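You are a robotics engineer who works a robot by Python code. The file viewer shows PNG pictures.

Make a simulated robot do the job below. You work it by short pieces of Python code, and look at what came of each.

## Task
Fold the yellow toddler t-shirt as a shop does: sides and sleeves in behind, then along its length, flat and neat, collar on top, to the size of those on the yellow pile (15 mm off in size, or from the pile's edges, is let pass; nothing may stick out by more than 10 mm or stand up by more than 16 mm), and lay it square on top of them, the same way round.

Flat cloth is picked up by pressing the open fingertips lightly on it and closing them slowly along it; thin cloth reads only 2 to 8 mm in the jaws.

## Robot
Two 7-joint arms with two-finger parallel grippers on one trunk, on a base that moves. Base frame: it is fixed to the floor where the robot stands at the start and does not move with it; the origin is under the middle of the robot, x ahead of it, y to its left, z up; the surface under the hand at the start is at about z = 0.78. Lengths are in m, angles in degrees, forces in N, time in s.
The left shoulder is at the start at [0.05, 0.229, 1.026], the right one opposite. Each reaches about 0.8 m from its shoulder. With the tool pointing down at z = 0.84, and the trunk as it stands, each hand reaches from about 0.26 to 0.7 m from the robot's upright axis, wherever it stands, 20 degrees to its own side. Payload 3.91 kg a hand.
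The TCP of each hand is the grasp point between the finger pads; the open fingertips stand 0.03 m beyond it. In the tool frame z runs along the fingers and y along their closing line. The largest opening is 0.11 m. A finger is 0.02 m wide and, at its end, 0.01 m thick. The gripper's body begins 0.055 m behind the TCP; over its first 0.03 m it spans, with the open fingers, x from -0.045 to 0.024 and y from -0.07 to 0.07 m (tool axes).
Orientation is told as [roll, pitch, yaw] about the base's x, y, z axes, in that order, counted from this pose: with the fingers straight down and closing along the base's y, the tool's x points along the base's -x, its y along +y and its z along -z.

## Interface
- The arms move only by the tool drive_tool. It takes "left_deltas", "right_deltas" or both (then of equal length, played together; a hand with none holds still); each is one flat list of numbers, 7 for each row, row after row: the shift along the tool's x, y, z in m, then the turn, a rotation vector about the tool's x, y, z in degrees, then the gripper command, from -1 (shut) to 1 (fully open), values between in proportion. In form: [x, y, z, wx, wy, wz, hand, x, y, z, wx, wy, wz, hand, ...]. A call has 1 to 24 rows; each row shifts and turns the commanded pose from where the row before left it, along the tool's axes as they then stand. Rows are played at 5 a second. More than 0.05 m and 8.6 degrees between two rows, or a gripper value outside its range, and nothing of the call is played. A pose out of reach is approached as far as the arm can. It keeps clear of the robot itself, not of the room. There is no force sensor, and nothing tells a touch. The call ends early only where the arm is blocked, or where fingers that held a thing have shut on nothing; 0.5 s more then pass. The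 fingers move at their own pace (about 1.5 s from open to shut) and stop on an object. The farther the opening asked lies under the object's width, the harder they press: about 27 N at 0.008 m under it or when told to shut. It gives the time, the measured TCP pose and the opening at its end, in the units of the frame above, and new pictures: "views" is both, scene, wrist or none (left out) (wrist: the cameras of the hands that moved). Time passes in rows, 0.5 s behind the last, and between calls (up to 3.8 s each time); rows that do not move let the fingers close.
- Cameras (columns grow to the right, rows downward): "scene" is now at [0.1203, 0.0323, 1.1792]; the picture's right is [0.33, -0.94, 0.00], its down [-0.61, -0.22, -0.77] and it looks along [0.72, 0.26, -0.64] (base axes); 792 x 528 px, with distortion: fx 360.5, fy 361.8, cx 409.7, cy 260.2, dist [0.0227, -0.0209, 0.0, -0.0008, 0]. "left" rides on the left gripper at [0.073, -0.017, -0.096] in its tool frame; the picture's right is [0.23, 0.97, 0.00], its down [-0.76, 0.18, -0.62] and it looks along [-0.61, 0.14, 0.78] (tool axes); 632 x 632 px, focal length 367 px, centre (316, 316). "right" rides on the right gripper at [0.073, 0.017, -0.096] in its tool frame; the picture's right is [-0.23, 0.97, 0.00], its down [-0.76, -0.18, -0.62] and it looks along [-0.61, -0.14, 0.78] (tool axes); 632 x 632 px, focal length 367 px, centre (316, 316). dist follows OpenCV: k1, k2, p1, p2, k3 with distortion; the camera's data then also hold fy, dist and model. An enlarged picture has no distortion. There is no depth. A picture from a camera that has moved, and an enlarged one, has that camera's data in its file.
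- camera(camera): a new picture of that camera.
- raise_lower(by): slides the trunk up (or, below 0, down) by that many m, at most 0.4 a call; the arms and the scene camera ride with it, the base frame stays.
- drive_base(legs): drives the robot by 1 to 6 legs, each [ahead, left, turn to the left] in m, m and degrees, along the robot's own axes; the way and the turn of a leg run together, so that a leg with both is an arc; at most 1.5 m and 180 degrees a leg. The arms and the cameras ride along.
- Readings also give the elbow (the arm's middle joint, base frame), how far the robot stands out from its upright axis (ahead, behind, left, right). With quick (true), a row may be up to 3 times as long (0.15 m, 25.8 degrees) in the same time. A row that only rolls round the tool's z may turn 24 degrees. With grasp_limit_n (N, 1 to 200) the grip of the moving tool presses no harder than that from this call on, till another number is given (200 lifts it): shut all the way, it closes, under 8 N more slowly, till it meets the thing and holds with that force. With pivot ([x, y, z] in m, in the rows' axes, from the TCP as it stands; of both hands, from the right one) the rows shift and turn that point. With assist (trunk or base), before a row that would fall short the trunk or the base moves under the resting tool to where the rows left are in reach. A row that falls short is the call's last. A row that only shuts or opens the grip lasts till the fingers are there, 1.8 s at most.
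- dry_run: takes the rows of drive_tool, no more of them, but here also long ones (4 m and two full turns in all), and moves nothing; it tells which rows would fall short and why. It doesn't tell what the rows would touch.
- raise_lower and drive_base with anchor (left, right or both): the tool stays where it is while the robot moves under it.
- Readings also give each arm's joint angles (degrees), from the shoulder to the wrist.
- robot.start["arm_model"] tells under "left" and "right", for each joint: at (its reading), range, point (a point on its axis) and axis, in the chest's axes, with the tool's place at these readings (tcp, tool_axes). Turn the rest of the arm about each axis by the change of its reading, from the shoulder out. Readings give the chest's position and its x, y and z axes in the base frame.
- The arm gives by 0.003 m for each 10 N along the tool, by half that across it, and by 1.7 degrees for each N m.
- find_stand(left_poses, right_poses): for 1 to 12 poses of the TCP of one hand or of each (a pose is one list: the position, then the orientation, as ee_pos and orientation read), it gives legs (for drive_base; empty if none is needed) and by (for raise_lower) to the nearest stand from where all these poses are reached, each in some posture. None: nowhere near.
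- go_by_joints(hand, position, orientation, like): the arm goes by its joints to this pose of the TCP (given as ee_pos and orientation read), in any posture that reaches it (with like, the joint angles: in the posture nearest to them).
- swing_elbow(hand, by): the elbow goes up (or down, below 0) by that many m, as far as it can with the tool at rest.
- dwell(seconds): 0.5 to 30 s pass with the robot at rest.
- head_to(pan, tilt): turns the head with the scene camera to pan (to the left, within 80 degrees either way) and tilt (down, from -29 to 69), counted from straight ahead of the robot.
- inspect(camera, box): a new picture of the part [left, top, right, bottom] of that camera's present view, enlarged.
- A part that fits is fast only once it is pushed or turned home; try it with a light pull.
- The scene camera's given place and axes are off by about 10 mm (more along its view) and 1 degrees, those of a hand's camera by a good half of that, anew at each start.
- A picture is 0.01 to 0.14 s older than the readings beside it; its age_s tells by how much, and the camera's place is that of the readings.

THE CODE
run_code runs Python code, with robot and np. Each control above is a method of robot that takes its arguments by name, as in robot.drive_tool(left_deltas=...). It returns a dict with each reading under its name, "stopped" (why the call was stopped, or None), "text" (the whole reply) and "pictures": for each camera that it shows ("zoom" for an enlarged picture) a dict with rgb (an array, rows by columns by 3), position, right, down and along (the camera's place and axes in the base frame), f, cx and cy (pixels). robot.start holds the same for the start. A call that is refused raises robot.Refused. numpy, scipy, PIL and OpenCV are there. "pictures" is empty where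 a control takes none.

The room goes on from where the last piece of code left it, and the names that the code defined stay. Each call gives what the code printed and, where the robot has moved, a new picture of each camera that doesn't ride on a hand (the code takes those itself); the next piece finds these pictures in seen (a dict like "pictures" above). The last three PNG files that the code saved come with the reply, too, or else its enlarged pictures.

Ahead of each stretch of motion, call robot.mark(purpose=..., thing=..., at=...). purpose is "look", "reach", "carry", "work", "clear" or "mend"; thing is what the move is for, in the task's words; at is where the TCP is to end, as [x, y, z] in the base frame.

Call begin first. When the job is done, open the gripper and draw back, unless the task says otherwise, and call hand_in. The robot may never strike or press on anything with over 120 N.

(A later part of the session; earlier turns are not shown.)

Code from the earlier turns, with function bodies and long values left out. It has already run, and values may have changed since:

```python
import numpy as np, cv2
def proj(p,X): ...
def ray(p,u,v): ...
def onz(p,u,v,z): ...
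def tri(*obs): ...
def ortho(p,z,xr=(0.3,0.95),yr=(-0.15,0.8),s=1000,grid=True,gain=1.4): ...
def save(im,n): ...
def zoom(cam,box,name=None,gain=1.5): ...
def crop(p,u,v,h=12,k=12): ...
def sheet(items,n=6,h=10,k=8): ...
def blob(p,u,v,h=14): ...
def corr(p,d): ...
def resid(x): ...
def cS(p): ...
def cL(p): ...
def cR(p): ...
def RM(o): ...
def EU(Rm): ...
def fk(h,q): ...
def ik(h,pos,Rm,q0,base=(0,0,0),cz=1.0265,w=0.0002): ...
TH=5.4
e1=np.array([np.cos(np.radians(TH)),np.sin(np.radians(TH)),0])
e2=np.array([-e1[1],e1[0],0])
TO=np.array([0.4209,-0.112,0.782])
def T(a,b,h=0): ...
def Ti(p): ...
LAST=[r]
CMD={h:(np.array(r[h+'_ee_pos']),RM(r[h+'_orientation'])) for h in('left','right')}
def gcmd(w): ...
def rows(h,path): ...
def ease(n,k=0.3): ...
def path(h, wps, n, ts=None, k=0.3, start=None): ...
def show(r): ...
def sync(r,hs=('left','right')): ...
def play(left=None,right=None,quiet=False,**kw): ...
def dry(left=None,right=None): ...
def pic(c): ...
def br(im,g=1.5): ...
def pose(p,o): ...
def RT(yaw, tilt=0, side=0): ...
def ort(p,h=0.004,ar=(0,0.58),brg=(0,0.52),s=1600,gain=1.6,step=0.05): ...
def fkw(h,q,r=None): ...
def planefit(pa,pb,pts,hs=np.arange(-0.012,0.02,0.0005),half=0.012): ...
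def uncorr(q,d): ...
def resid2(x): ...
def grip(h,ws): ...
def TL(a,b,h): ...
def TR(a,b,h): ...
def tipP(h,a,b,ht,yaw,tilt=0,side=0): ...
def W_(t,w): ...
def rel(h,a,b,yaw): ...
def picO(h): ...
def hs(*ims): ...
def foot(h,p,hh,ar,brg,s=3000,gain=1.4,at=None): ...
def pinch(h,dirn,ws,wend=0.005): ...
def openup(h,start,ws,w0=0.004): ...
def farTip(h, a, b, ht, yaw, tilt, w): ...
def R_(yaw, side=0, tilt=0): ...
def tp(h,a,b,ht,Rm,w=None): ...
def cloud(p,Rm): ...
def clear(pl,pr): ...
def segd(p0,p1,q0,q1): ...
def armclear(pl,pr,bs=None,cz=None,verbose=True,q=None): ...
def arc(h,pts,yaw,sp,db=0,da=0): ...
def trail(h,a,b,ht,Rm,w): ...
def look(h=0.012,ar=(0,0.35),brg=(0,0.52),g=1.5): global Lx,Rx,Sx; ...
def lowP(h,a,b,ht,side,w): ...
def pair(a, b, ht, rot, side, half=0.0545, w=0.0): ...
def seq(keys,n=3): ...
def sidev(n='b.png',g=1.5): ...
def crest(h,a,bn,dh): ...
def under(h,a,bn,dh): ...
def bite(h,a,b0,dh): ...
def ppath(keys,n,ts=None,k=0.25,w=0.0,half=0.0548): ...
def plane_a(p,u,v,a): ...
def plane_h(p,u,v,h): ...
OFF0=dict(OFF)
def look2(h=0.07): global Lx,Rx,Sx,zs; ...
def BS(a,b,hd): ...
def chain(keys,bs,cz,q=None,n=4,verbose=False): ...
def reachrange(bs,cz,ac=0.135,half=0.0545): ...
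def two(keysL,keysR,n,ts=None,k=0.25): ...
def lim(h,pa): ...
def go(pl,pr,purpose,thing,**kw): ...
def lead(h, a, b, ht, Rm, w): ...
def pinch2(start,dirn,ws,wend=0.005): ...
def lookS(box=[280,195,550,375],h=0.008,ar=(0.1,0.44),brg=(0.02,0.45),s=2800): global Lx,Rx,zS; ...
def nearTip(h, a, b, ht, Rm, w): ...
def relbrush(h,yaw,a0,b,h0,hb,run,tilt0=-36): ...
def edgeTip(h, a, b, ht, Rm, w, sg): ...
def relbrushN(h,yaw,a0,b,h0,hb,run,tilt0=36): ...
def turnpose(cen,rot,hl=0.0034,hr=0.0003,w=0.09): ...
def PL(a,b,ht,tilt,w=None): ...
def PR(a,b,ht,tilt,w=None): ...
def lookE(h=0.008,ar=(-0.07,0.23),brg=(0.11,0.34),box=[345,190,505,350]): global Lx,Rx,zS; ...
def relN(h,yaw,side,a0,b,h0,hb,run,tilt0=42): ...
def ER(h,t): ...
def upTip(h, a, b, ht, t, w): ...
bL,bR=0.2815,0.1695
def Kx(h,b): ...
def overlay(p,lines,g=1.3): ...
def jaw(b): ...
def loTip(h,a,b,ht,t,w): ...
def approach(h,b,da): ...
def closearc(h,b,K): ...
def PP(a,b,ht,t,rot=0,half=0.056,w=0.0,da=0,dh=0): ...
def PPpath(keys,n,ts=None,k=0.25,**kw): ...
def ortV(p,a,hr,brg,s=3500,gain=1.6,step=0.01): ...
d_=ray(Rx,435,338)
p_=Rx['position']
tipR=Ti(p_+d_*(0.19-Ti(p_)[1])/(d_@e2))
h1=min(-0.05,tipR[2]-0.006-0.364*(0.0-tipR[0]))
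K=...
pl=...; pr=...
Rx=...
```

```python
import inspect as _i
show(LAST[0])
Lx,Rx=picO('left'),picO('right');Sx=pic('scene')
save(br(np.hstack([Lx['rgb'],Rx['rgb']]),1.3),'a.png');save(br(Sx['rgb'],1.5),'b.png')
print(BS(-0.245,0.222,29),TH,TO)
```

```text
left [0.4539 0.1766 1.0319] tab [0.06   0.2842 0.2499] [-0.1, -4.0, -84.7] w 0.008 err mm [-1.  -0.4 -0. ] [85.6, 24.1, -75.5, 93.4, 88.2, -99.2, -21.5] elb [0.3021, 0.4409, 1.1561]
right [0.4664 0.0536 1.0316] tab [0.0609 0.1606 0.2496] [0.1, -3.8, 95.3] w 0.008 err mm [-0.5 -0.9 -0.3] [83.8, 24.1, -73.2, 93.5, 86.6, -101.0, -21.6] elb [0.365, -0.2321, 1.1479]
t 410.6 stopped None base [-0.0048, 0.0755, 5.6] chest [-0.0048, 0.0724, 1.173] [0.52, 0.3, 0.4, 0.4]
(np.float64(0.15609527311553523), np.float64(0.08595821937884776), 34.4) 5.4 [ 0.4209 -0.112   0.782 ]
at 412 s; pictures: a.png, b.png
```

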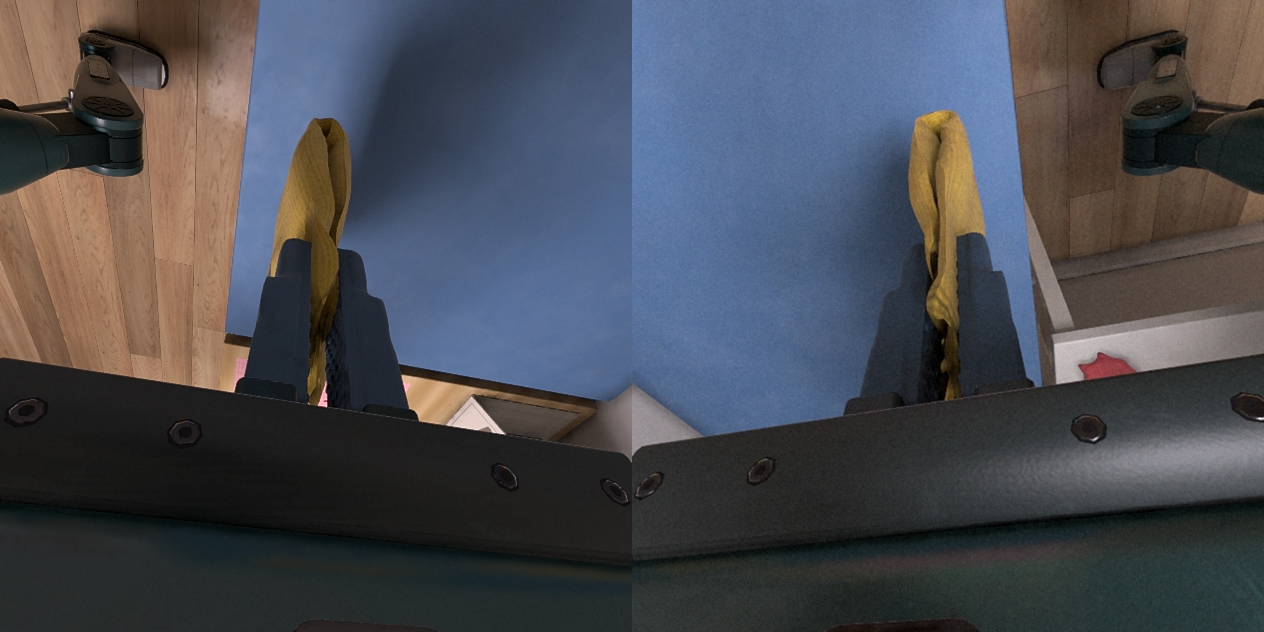

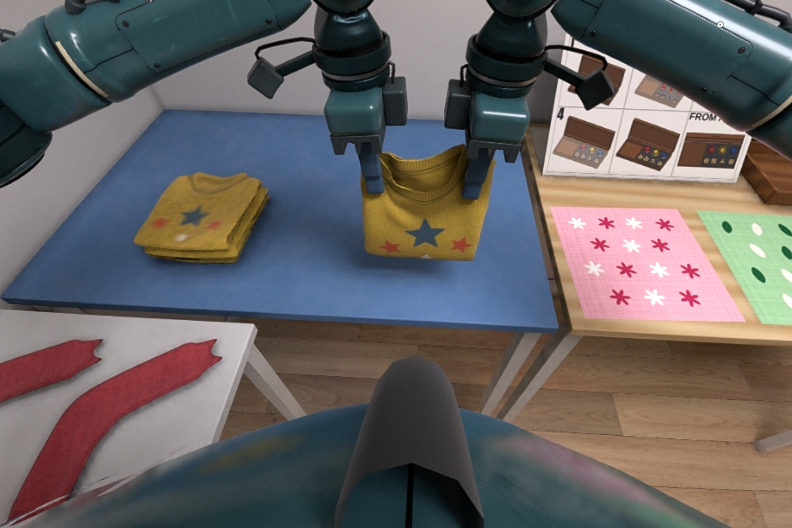

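```python
bs=BS(-0.245,0.222,29)
keys=[(0.163,0.448,0.22,0,29),(0.12,0.55,0.22,0,14),(0.091,0.626,0.205,0,0),(0.143,0.626,0.153,0,0),(0.208,0.626,0.082,0,0),(0.208,0.626,0.072,0,0),(0.25,0.626,0.075,12,0),(0.29,0.626,0.085,20,0)]
P_=[PP(*k,half=0.0565) for k in keys]
o,_=armclear([p[0] for p in P_],[p[1] for p in P_],bs=bs,cz=1.173)
am=robot.start['arm_model']
print([j['range'] for j in am['left']['joints']] if 'joints' in am['left'] else am['left'])
```

```text
[0.136 0.499 0.25 ] [ 86.  24. -76.  93.  88. -99. -21.] [  84.   25.  -73.   94.   87. -101.  -21.] [0.149 0.149 0.    0.   ]
[0.107 0.607 0.25 ] [  85.   37.  -74.   92.   90. -100.  -51.] [ 86.   6. -75.  82.  83. -99.  -1.] [0.149 0.149 0.    0.   ]
[0.092 0.684 0.235] [  84.   44.  -75.   85.   89. -100.  -78.] [ 86. -10. -77.  65.  80. -96.  13.] [0.149 0.149 0.    0.   ]
[0.144 0.684 0.183] [ 81.  34. -78.  70.  84. -94. -83.] [ 82.  -8. -80.  57.  77. -91.   3.] [0.149 0.149 0.    0.   ]
[0.209 0.684 0.112] [ 78.  17. -80.  41.  82. -86. -96.] [ 77. -12. -83.  37.  75. -82. -13.] [0.148 0.149 0.    0.   ]
[0.209 0.684 0.102] [ 77.  16. -80.  40.  81. -85. -96.] [ 76. -12. -83.  35.  75. -81. -13.] [0.147 0.149 0.    0.   ]
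[0.245 0.684 0.104] [ 76.  17. -78.  42.  80. -74. -97.] [ 78. -12. -88.  37.  68. -77. -10.] [0.148 0.149 0.    0.   ]
[0.281 0.684 0.113] [  76.   13.  -76.   35.   81.  -66. -101.] [ 79. -13. -91.  32.  64. -74. -11.] [0.147 0.149 0.    0.   ]
{'at': [-14.12, 130.93, 33.48, 93.21, 130.86, -99.9, 24.21], 'range': [[-66.0, 170.0], [-23.0, 147.0], [-147.0, 147.0], [2.0, 144.0], [-164.0, 164.0], [-115.0, 115.0], [-172.0, 172.0]], 'point': [[0.05, 0.1646, 0.0], [0.05, 0.229, 0.0], [0.0649, 0.2993, 0.0591], [0.1177, 0.456, 0.201], [0.2084, 0.432, 0.2297], [0.392, 0.3497, 0.2634], [0.3916, 0.3499, 0.2084]], 'axis': [[0.0, -1.0, 0.0], [0.9698, 0.0, -0.2439], [-0.1598, -0.7555, -0.6353], [0.3814, 0.5464, -0.7457], [-0.9001, 0.4032, -0.1649], [-0.4087, -0.9127, -0.0004], [0.0063, -0.0032, 1.0]], 'slides': [False, False, False, False, False, False, False], 'tcp': [0.3908, 0.3503, 0.0734], 'tool_axes': [[-1.0, -0.0015, 0.0063], [-0.0015, 1.0, 0.0032], [-0.0063, 0.0032, -1.0]]}
at 412 s; pictures: none, as the robot has not moved
```

```python
r=LAST[0];x0,y0,h0=r['robot x, y, heading']
d=np.array([bs[0]-x0,bs[1]-y0]);c,s=np.cos(np.radians(h0)),np.sin(np.radians(h0));dl=np.array([c*d[0]+s*d[1],-s*d[0]+c*d[1]])
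th=np.radians(bs[2]-h0);V=np.array([[np.sin(th),-(1-np.cos(th))],[1-np.cos(th),np.sin(th)]])/th
leg=np.linalg.solve(V,dl);print(dl,leg)
robot.mark(purpose='carry',thing='folded yellow toddler t-shirt',at=[float(v) for v in T(0.163,0.448,0.25)])
r=robot.drive_base(legs=[[float(leg[0]),float(leg[1]),float(bs[2]-h0)]]);sync(r);show(r)
print(Ti(np.r_[r['robot x, y, heading'][:2],0.782]))
```

```text
[ 0.1611 -0.0053] [ 0.1564 -0.0457]
left [0.5062 0.3952 1.0319] tab [0.1327 0.4969 0.2499] [-0.1, -4.0, -55.7] w 0.008 err mm [0. 0. 0.] [85.6, 24.1, -75.5, 93.2, 88.2, -99.2, -21.6] elb [0.245, 0.553, 1.1561]
right [0.5766 0.2942 1.0315] tab [0.1932 0.3897 0.2495] [0.1, -3.8, 124.1] w 0.008 err mm [0. 0. 0.] [83.8, 24.0, -73.2, 93.3, 86.5, -101.0, -21.6] elb [0.6259, -0.0039, 1.1469]
t 413.8 stopped None base [0.158, 0.0831, 34.5] chest [0.1549, 0.0818, 1.1731] [0.52, 0.3, 0.4, 0.4]
[-0.2434  0.219   0.    ]
at 414 s; pictures: scene
```

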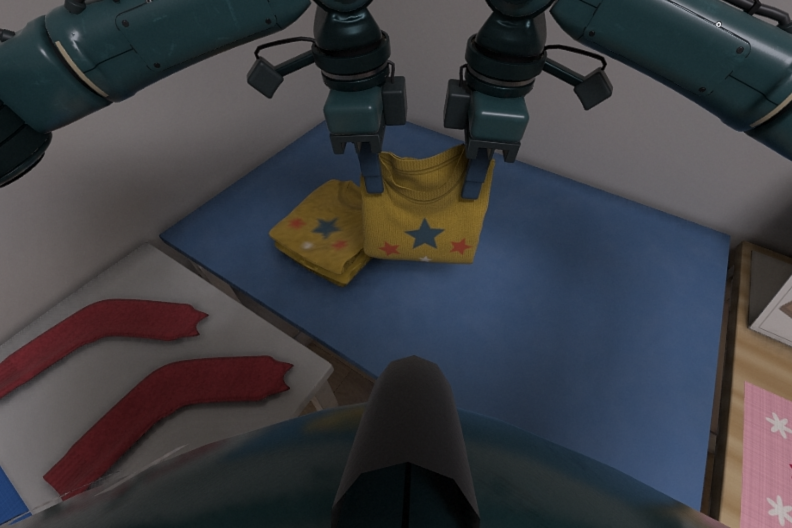

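```python
zs0=cS(zoom('scene',[250,150,420,310],'b.png',2.2))
save(ort(zs0,0.056,ar=(0.04,0.34),brg=(0.48,0.78),s=2400,step=0.02,gain=2),'c.png')
OFF={'left':OFF0['left']+0.003*e1+0.003*e2,'right':OFF0['right']-0.002*e1-0.0035*e2}
pl,pr=PPpath([(0.122,0.54,0.219,0,14),(0.091,0.626,0.21,0,0)],14,half=0.0565,k=0.4)
print(clear(pl,pr))
for a,b in zip(pl,pr):
    print(np.round(Ti(a[0]),3),np.round(Ti(b[0]),3),round(np.linalg.norm(a[0]-b[0]),4))
```

```text
[0.039 0.038 0.038 0.037 0.037 0.036 0.035 0.035 0.034 0.035 0.035 0.035 0.035 0.035]
[0.132 0.499 0.25 ] [0.192 0.392 0.249] 0.123
[0.13  0.505 0.25 ] [0.189 0.397 0.249] 0.1226
[0.127 0.515 0.25 ] [0.183 0.406 0.249] 0.1221
[0.123 0.528 0.25 ] [0.175 0.419 0.249] 0.1213
[0.118 0.546 0.25 ] [0.166 0.435 0.249] 0.1203
[0.112 0.567 0.249] [0.154 0.455 0.249] 0.1192
[0.107 0.589 0.249] [0.142 0.476 0.249] 0.1182
[0.102 0.611 0.248] [0.13  0.497 0.248] 0.1174
[0.098 0.632 0.246] [0.119 0.517 0.247] 0.1169
[0.094 0.65  0.244] [0.11  0.534 0.244] 0.1166
[0.092 0.664 0.242] [0.103 0.548 0.243] 0.1166
[0.09  0.674 0.241] [0.098 0.557 0.241] 0.1166
[0.089 0.68  0.24 ] [0.095 0.563 0.24 ] 0.1167
[0.089 0.681 0.24 ] [0.094 0.565 0.24 ] 0.1167
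at 415 s; pictures: b.png, c.png
```

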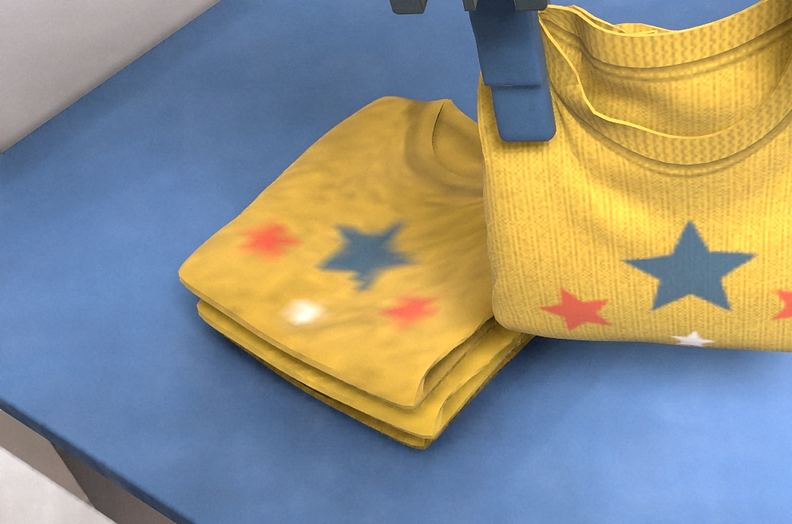

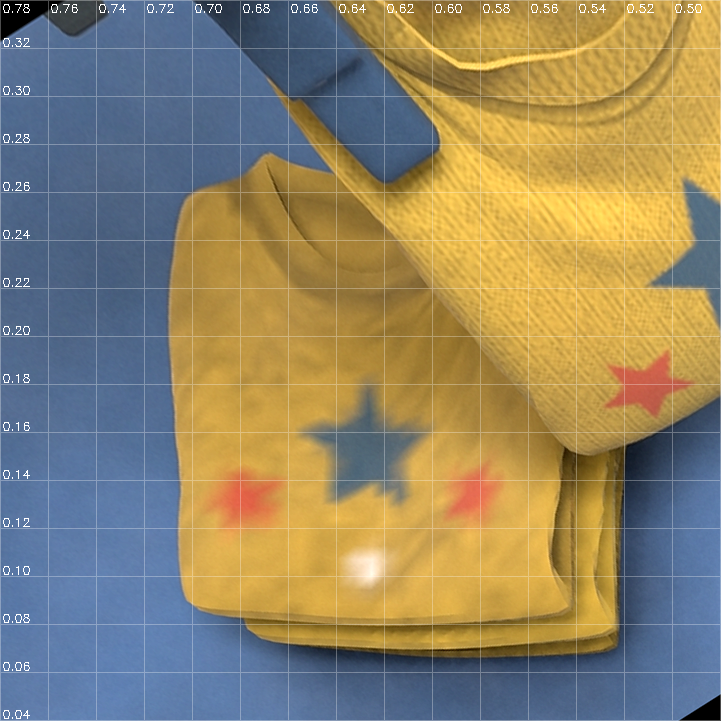

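```python
r=go(pl,pr,'carry','folded yellow toddler t-shirt')
Lx,Rx=picO('left'),picO('right');Sx=pic('scene')
save(br(np.hstack([Lx['rgb'],Rx['rgb']]),1.5),'a.png');zs=cS(zoom('scene',[220,110,430,320],'b.png',2.2))
```

```text
every row is in reach
left [0.4462 0.5747 1.0216] tab [0.0898 0.6813 0.2396] [-0.2, -3.8, -84.4] w 0.008 err mm [ 0.8 -0.1 -0.3] [84.1, 43.5, -74.2, 85.0, 88.4, -100.7, -77.8] elb [0.15, 0.598, 1.1551]
right [0.4629 0.4598 1.0218] tab [0.0956 0.5653 0.2398] [0.2, -4.3, 95.5] w 0.008 err mm [ 1.1  0.5 -0.1] [86.7, -11.1, -77.2, 62.1, 80.0, -96.1, 10.8] elb [0.5289, 0.1559, 1.161]
t 418.2 stopped None base [0.1583, 0.0831, 34.5] chest [0.1559, 0.0818, 1.174] [0.58, 0.3, 0.5, 0.3]
wall 137.8
at 419 s; pictures: scene, a.png, b.png
```

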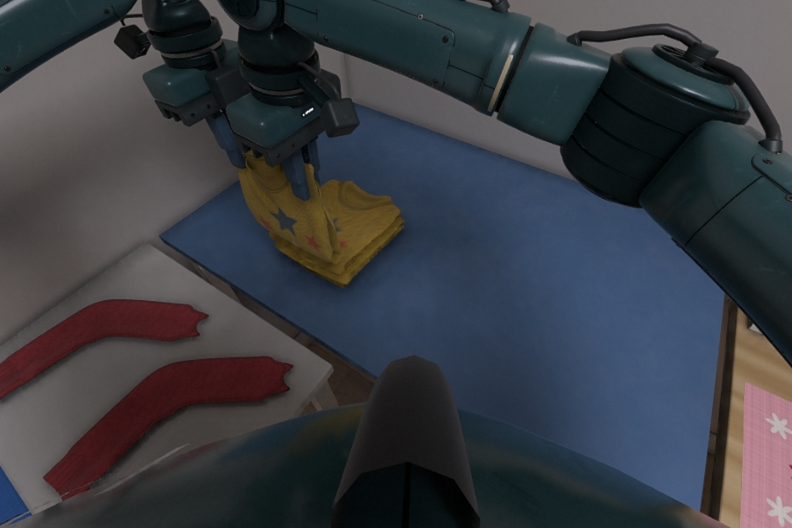

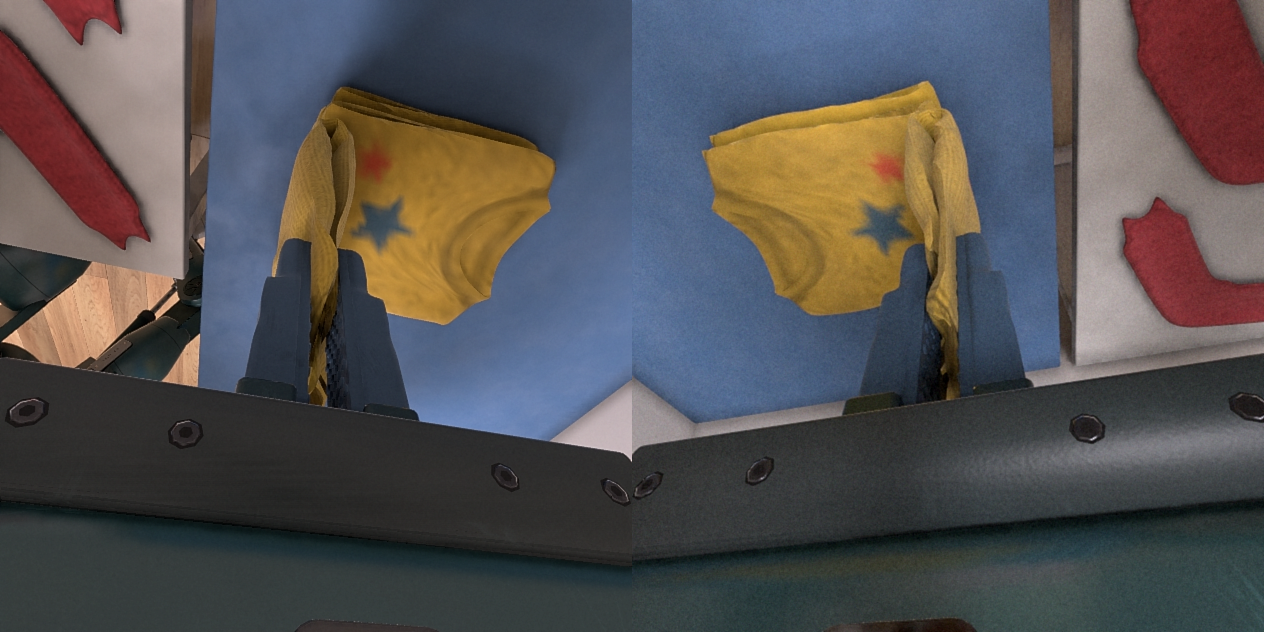

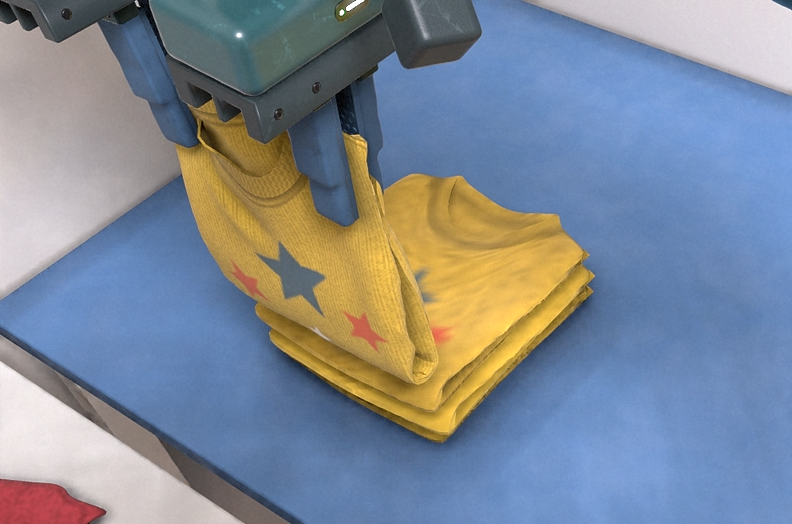

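```python
save(hs(ort(Lx,0.056,ar=(0.04,0.32),brg=(0.50,0.76),s=2600,step=0.02,gain=1.6),ort(Rx,0.056,ar=(0.04,0.32),brg=(0.50,0.76),s=2600,step=0.02,gain=1.6)),'c.png')
zl=cL(zoom('left',[270,60,570,360],'a.png',1.7));zr=cR(zoom('right',[50,60,350,360],'b.png',1.7))
zl['position']=zl['position']+OFF['left'];zr['position']=zr['position']+OFF['right']
```

```text
at 419 s; pictures: c.png, a.png, b.png
```

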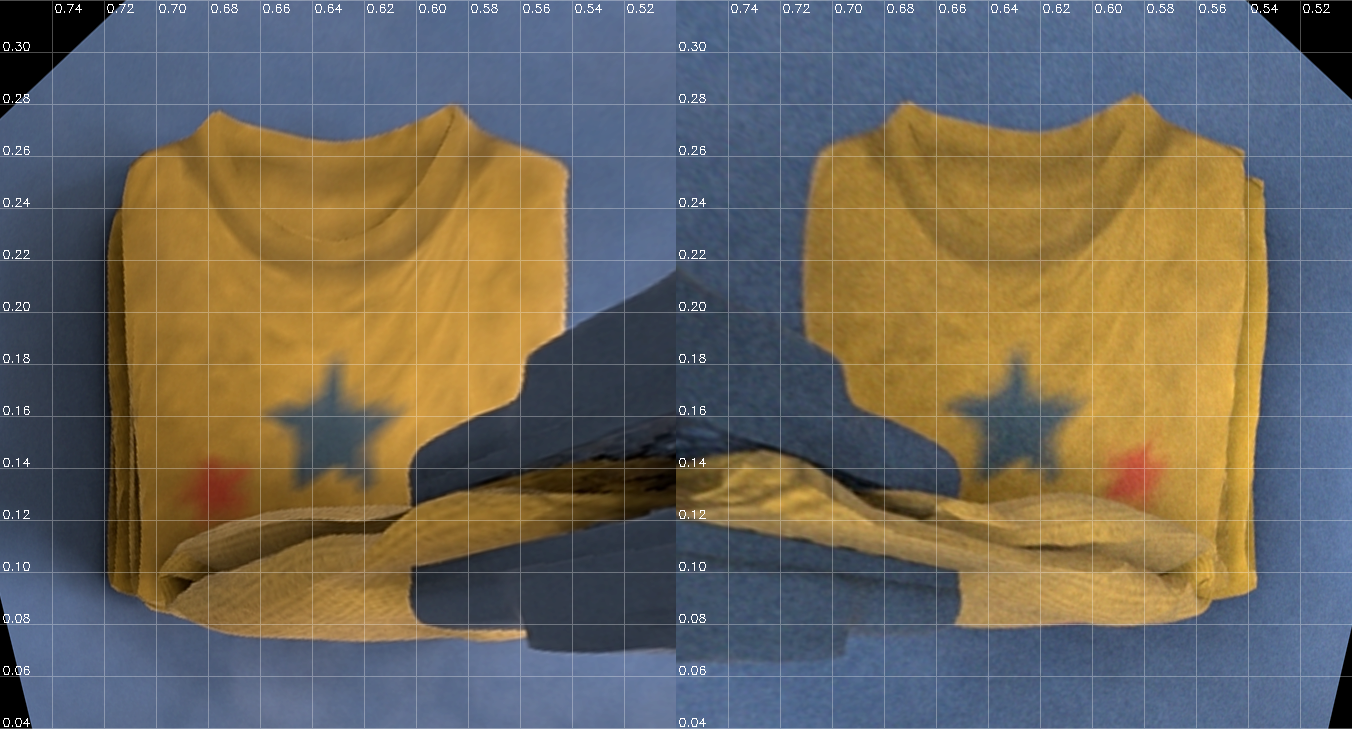

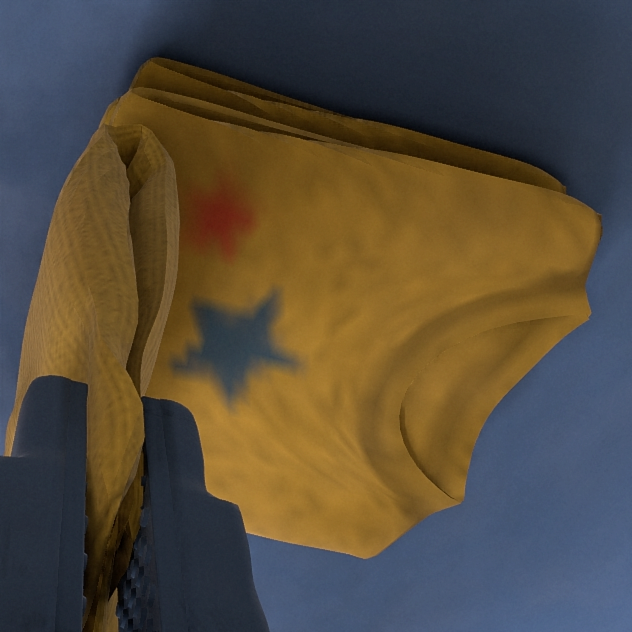

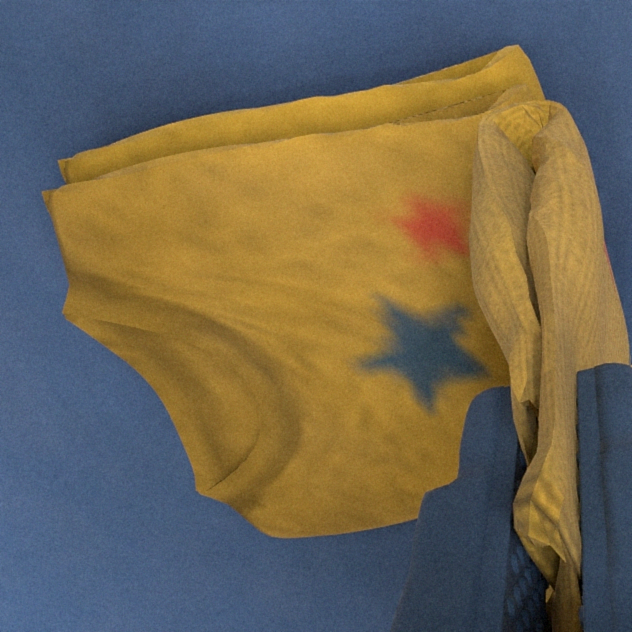

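```python
print(Ti(zl['position']),Ti(zr['position']))
for hh in (0.072,0.078,0.085):
    print(hh,'L nose',Ti(onz(zl,124,126,0.782+hh)),'R nose',Ti(onz(zr,522,101,0.782+hh)))
print('tri R nose',[Ti(tri((zr,522,101),(zs,424,381))[0]),tri((zr,522,101),(zs,424,381))[1]])
for nm,o in (('Rtip',((zl,464,502),(zr,64,314),(zs,559,215))),('Ltip',((zl,591,315),(zr,197,492),(zs,461,177))),('Rsh',((zl,370,558),(zr,43,192),(zs,589,255))),('star',((zl,304,366),(zr,355,364)))):
    X,e=tri(*o);print(nm,Ti(X),e)
for hh in (0.045,0.05,0.056):
    print(hh,'pile nose corner L',Ti(onz(zl,108,105,0.782+hh)),'R',Ti(onz(zr,530,88,0.782+hh)),'scene R',Ti(onz(zs,437,411,0.782+hh)),'scene mid',Ti(onz(zs,350,376,0.782+hh)))
```

```text
[0.0738 0.7631 0.3299] [0.0744 0.4913 0.3307]
0.072 L nose [0.0915 0.7007 0.072 ] R nose [0.0955 0.5487 0.072 ]
0.078 L nose [0.091  0.7022 0.078 ] R nose [0.095  0.5474 0.078 ]
0.085 L nose [0.0906 0.7039 0.085 ] R nose [0.0945 0.5459 0.085 ]
tri R nose [array([0.094 , 0.55  , 0.0739]), array([0.0022, 0.0022])]
Rtip [0.2851 0.5823 0.0519] [0.0004 0.0017 0.0014]
Ltip [0.2839 0.675  0.049 ] [0.0005 0.0023 0.0019]
Rsh [0.2607 0.54   0.0529] [0.0014 0.0035 0.0023]
star [0.186  0.629  0.0528] [0.0009 0.0009]
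0.045 pile nose corner L [0.0866 0.699  0.045 ] R [0.0942 0.5517 0.045 ] scene R [0.0932 0.5472 0.045 ] scene mid [0.0848 0.6137 0.045 ]
0.05 pile nose corner L [0.0863 0.7001 0.05  ] R [0.0939 0.5506 0.05  ] scene R [0.0907 0.5443 0.05  ] scene mid [0.0824 0.6101 0.05  ]
0.056 pile nose corner L [0.0861 0.7015 0.056 ] R [0.0935 0.5493 0.056 ] scene R [0.0878 0.5408 0.056 ] scene mid [0.0796 0.6058 0.056 ]
at 419 s; pictures: none, as the robot has not moved
```

```python
pl,pr=PPpath([(0.084,0.627,0.196,0,0),(0.087,0.627,0.184,0,0),(0.104,0.627,0.172,0,0),(0.136,0.627,0.148,0,0),(0.168,0.627,0.117,0,0)],16,half=0.0565,k=0.3,ts=[0.2,0.36,0.53,0.76,1])
for a,b in zip(pl,pr): print(np.round(Ti(a[0]+OFF['left']+a[1][:,2]*0.03),3))
r=go(pl,pr,'carry','folded yellow toddler t-shirt')
def look3(h=0.06):
    global Lx,Rx,zs
    Lx,Rx=picO('left'),picO('right')
    save(br(np.hstack([Lx['rgb'],Rx['rgb']]),1.6),'a.png');zs=cS(zoom('scene',[240,140,450,310],'b.png',2.2))
    k=dict(ar=(0.04,0.32),brg=(0.51,0.74),s=2300,step=0.02)
    save(hs(ort(Lx,h,gain=1.7,**k),ort(zs,h,gain=2.1,**k),ort(Rx,h,gain=1.7,**k)),'c.png')
look3()
```

```text
[0.09  0.683 0.209]
[0.089 0.683 0.207]
[0.086 0.683 0.204]
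[0.084 0.683 0.2  ]
[0.084 0.684 0.194]
[0.086 0.684 0.187]
[0.09  0.684 0.18 ]
[0.1   0.684 0.174]
[0.112 0.684 0.167]
[0.124 0.684 0.157]
[0.137 0.684 0.147]
[0.148 0.684 0.137]
[0.157 0.684 0.128]
[0.163 0.684 0.122]
[0.167 0.683 0.118]
[0.168 0.684 0.117]
every row is in reach
left [0.5224 0.5831 0.9289] tab [0.1665 0.6825 0.1469] [-0.1, -3.9, -84.4] w 0.008 err mm [ 0.5  0.  -0. ] [77.8, 28.1, -77.2, 61.1, 81.2, -90.7, -87.0] elb [0.2229, 0.5619, 1.118]
right [0.5377 0.4684 0.9297] tab [0.1709 0.5668 0.1477] [0.1, -4.1, 95.6] w 0.008 err mm [-0.6  0.8  0.8] [79.1, -11.2, -80.6, 46.2, 74.8, -86.7, -4.7] elb [0.5251, 0.1539, 1.12]
t 423.3 stopped None base [0.1583, 0.0832, 34.5] chest [0.1557, 0.0819, 1.174] [0.65, 0.3, 0.43, 0.3]
wall 78.8
at 423 s; pictures: scene, a.png, b.png, c.png
```

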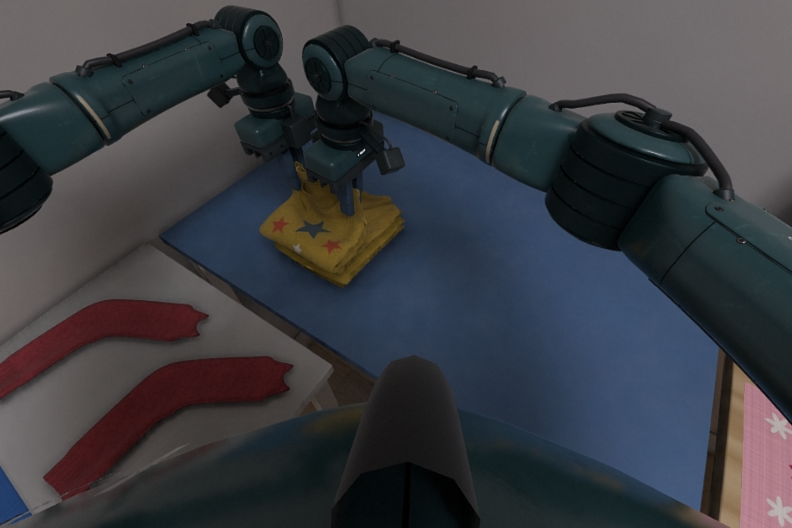

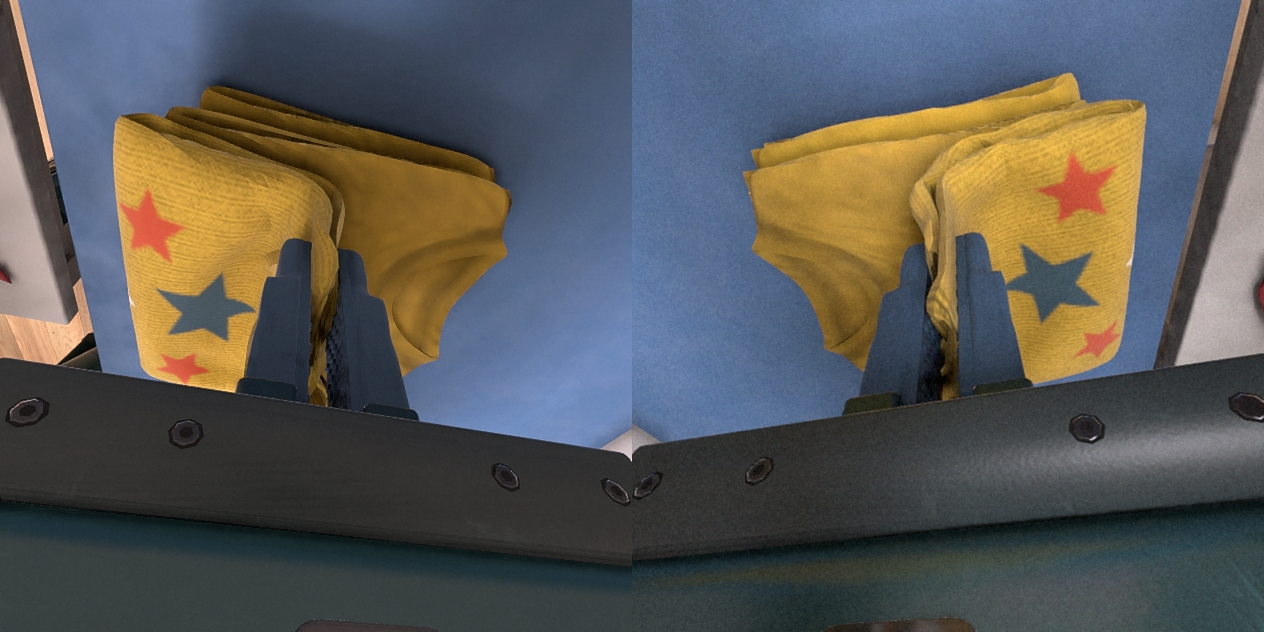

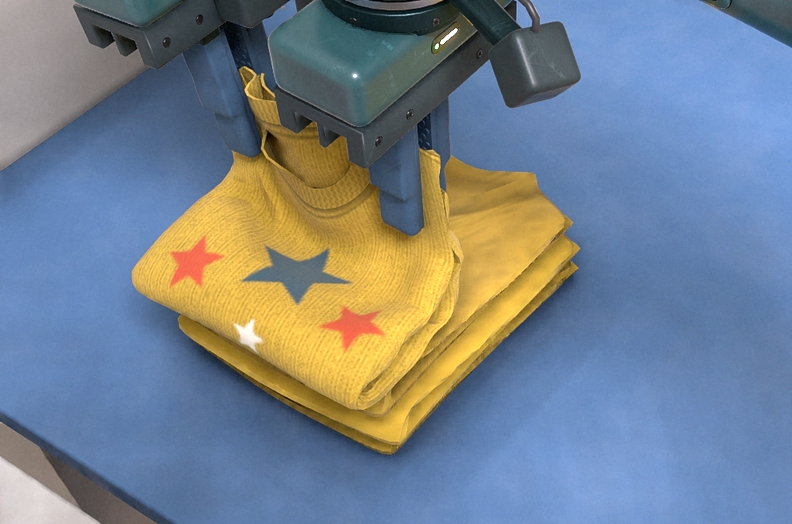

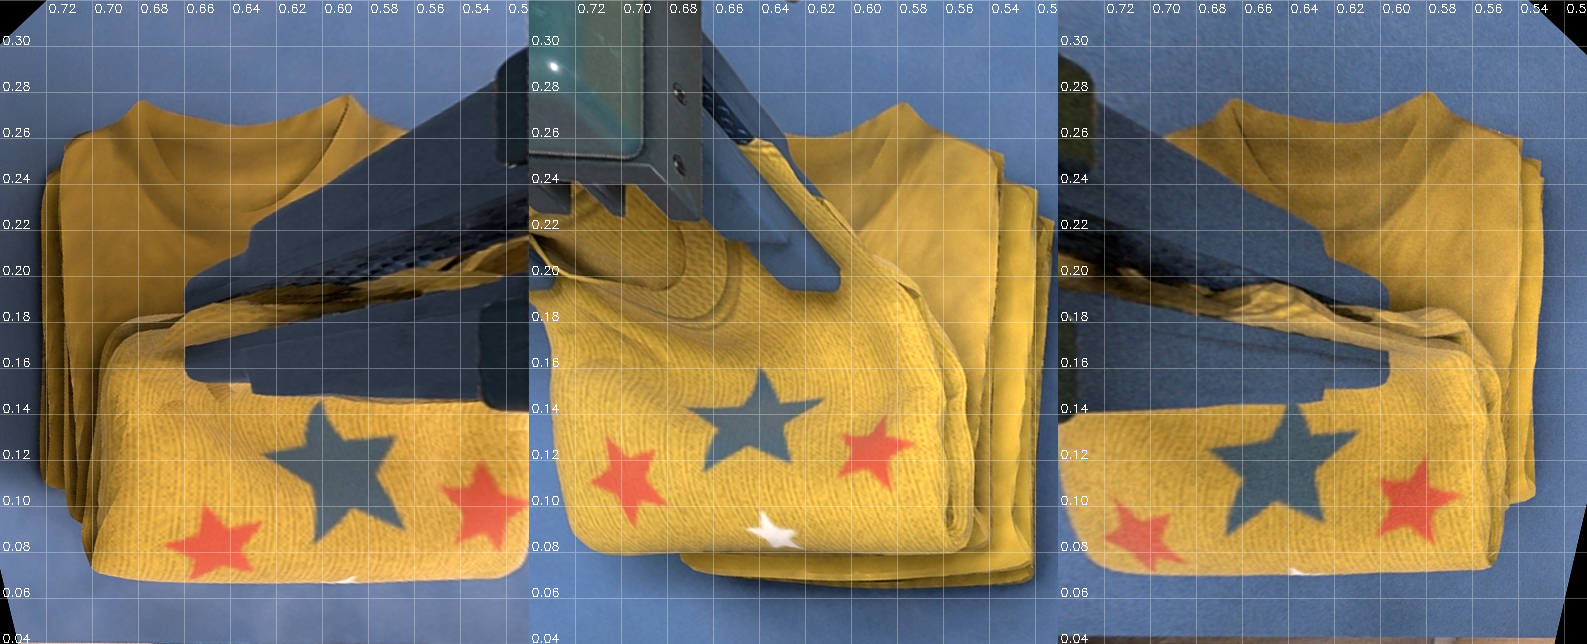

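```python
for nm,o in (('redR',((Lx,180,369),(Rx,446,186),(zs,353,327))),('blue',((Lx,206,308),(Rx,420,281),(zs,297,274))),('redL',((Lx,150,227),(Rx,467,343),(zs,193,263))),('white',((Lx,130,302),(Rx,497,263),(zs,247,322))),('noseR',((Rx,510,102),(zs,361,405))),('noseL',((Lx,117,117),(zs,133,278)))):
    X,e=tri(*o);print(nm,Ti(X),e)
save(br(hs(zoom('left',[90,60,390,360])['rgb'],zoom('right',[242,60,542,360])['rgb']),1.6),'a.png')
zoom('scene',[290,210,400,295],'b.png',2.3);0
```

```text
redR [0.1073 0.5688 0.0894] [0.0012 0.0021 0.0019]
blue [0.1204 0.6201 0.0856] [0.0005 0.0009 0.0006]
redL [0.0953 0.6681 0.0907] [0.0008 0.0014 0.0011]
white [0.0813 0.617  0.0875] [0.0013 0.0022 0.0015]
noseR [0.0792 0.5472 0.0702] [0.0004 0.0004]
noseL [0.0782 0.7041 0.0727] [0.0004 0.0004]
at 423 s; pictures: a.png, b.png
```

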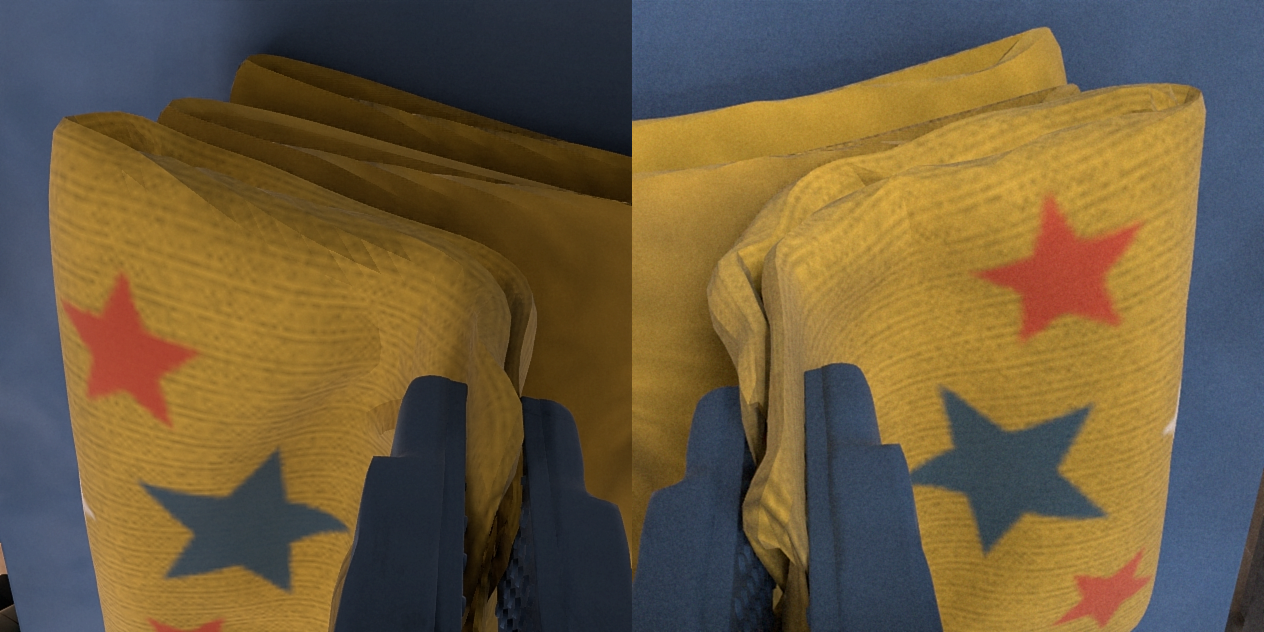

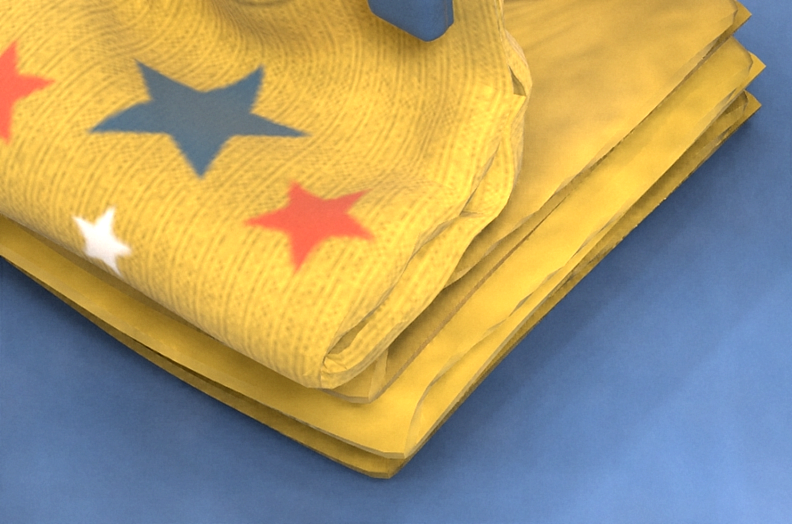

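```python
r=LAST[0];bs=(r['chest position'][0],r['chest position'][1],r['robot x, y, heading'][2])
for cz in (1.173,1.10,1.05):
    print(cz)
    P_=[PP(0.21,0.627,0.078,t,0,half=0.0565) for t in (0,-5,-10,-15,-20,-25)]
    o,_=armclear([p[0] for p in P_],[p[1] for p in P_],bs=bs,cz=cz)
for t in (-6,-10,-14):
    pl,pr=PPpath([(0.19,0.627,0.097,t/2,0),(0.208,0.627,0.08,t,0)],8,half=0.0565,k=0.3);dry(pl,pr)
```

```text
1.173
[0.208 0.682 0.108] [ 77.  16. -78.  40.  80. -86. -96.] [ 77. -16. -81.  28.  74. -81. -17.] [0.142 0.143 0.    0.   ]
[0.211 0.682 0.108] [  79.    8.  -79.   25.   80.  -89. -103.] [ 80. -21. -90.  15.  90. -80. -26.] [0.14  0.144 0.    0.001]
[0.213 0.682 0.107] [  80.   -1.  -81.    7.   80.  -91. -110.] [ 80. -21. -90.  12.  95. -81. -29.] [0.138 0.148 0.008 0.008]
[0.216 0.682 0.107] [  80.   -2.  -82.    7.   79.  -93. -109.] [ 80. -21. -90.   9. 100. -82. -32.] [0.143 0.151 0.02  0.016]
[0.218 0.682 0.106] [  80.   -2.  -83.    7.   79.  -95. -109.] [ 79. -20. -88.   8. 101. -84. -34.] [0.147 0.154 0.033 0.024]
[0.221 0.682 0.105] [  80.   -3.  -84.    7.   78.  -97. -108.] [ 79. -19. -85.   8. 102. -85. -35.] [0.151 0.159 0.046 0.033]
1.1
[0.208 0.682 0.108] [ 83.  18. -77.  44.  82. -93. -94.] [ 84. -14. -78.  34.  77. -88. -14.] [0.142 0.143 0.    0.   ]
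[0.211 0.682 0.108] [ 85.  11. -78.  32.  81. -97. -99.] [ 84. -17. -76.  24.  80. -90. -20.] [0.14  0.143 0.    0.   ]
[0.213 0.682 0.107] [  87.   -1.  -82.    7.   82.  -99. -110.] [ 87. -21. -90.  12.  99. -88. -28.] [0.134 0.145 0.002 0.003]
[0.216 0.682 0.107] [  87.   -2.  -83.    7.   81. -101. -110.] [ 87. -21. -90.   9. 103. -90. -30.] [0.139 0.148 0.015 0.011]
[0.218 0.682 0.106] [  87.   -2.  -85.    7.   81. -103. -109.] [ 87. -21. -88.   8. 106. -91. -32.] [0.143 0.151 0.028 0.019]
[0.221 0.682 0.105] [  87.   -3.  -86.    7.   81. -105. -109.] [ 86. -19. -86.   8. 107. -92. -32.] [0.147 0.155 0.04  0.027]
1.05
[0.208 0.682 0.108] [ 88.  18. -76.  44.  83. -98. -93.] [ 89. -14. -76.  34.  79. -93. -14.] [0.142 0.143 0.    0.   ]
[0.211 0.682 0.108] [  89.   11.  -78.   32.   82. -102.  -99.] [ 89. -17. -74.  24.  81. -94. -20.] [0.14  0.143 0.    0.   ]
[0.213 0.682 0.107] [  92.   -1.  -83.    7.   83. -103. -110.] [ 93. -21. -90.  12. 102. -93. -27.] [0.133 0.145 0.003 0.003]
[0.216 0.682 0.107] [  92.   -2.  -84.    7.   83. -105. -110.] [ 92. -21. -90.   9. 106. -94. -29.] [0.138 0.148 0.015 0.01 ]
[0.218 0.682 0.106] [  92.   -2.  -86.    7.   83. -107. -109.] [ 92. -21. -89.   8. 108. -95. -30.] [0.142 0.151 0.028 0.018]
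[0.221 0.682 0.105] [  92.   -3.  -89.    7.   84. -109. -109.] [ 91. -19. -86.   8. 109. -96. -31.] [0.145 0.154 0.04  0.026]
every row is in reach
left hand would fall short: row 7 (row 7: the arm is stretched; short by 0.004 m and 1.0 degrees; the last pose is in reach with the trunk moved by -0.1 m; with assist the robot looks for a place from which the rows are in reach)
right hand would fall short: row 7 (row 7: joint 2 at its end (1 is at the shoulder); short by 0.006 m and 1.0 degrees; no clear posture reaches the last pose from here; it does with the base 0.1 m ahead and 0.0 to the left; it does with the tool turned by [29.0, 3.0, -5.0] degrees about the base axes; with assist the robot looks for a place from which the rows are in reach)
left hand would fall short: row 6, 7 (row 6: the arm is stretched; short by 0.006 m and 1.0 degrees; no clear posture reaches the last pose from here; it does with the base 0.1 m ahead and 0.0 to the left; it does with the tool turned by [3.0, -30.0, 2.0] degrees about the base axes; with assist the robot looks for a place from which the rows are in reach)
right hand would fall short: row 6, 7 (row 6: joint 2 at its end (1 is at the shoulder); short by 0.01 m and 2.0 degrees; no clear posture reaches the last pose from here; it does with the base 0.1 m ahead and 0.0 to the left; it does with the tool turned by [29.0, 3.0, -7.0] degrees about the base axes; with assist the robot looks for a place from which the rows are in reach)
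at 423 s; pictures: scene
```

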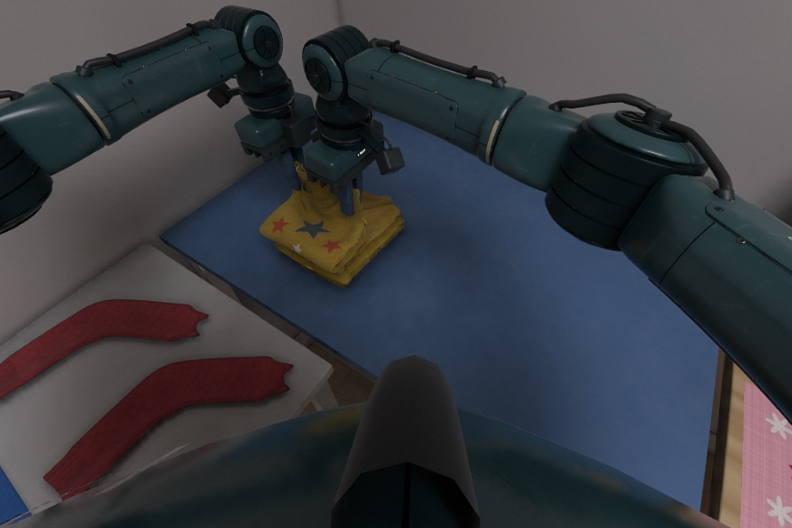

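```python
pl,pr=PPpath([(0.191,0.627,0.099,-2,0),(0.208,0.627,0.083,-4,0)],8,half=0.0565,k=0.35)
r=go(pl,pr,'carry','folded yellow toddler t-shirt')
look3(0.065)
```

```text
every row is in reach
left [0.5641 0.5867 0.8949] tab [0.2083 0.6821 0.1129] [-4.0, -3.8, -84.1] w 0.0084 err mm [ 0.3 -0.4  0. ] [78.3, 11.4, -78.7, 31.3, 79.6, -89.4, -99.4] elb [0.2931, 0.5051, 1.1161]
right [0.5797 0.4719 0.8953] tab [0.213  0.5664 0.1133] [3.9, -4.2, 95.0] w 0.008 err mm [-0.5  0.4  0.4] [78.0, -18.9, -78.2, 20.5, 76.6, -82.3, -22.2] elb [0.4909, 0.179, 1.118]
t 425.4 stopped None base [0.1583, 0.0832, 34.5] chest [0.1556, 0.0817, 1.174] [0.69, 0.3, 0.33, 0.3]
wall 47.7
at 426 s; pictures: scene, a.png, b.png, c.png
```

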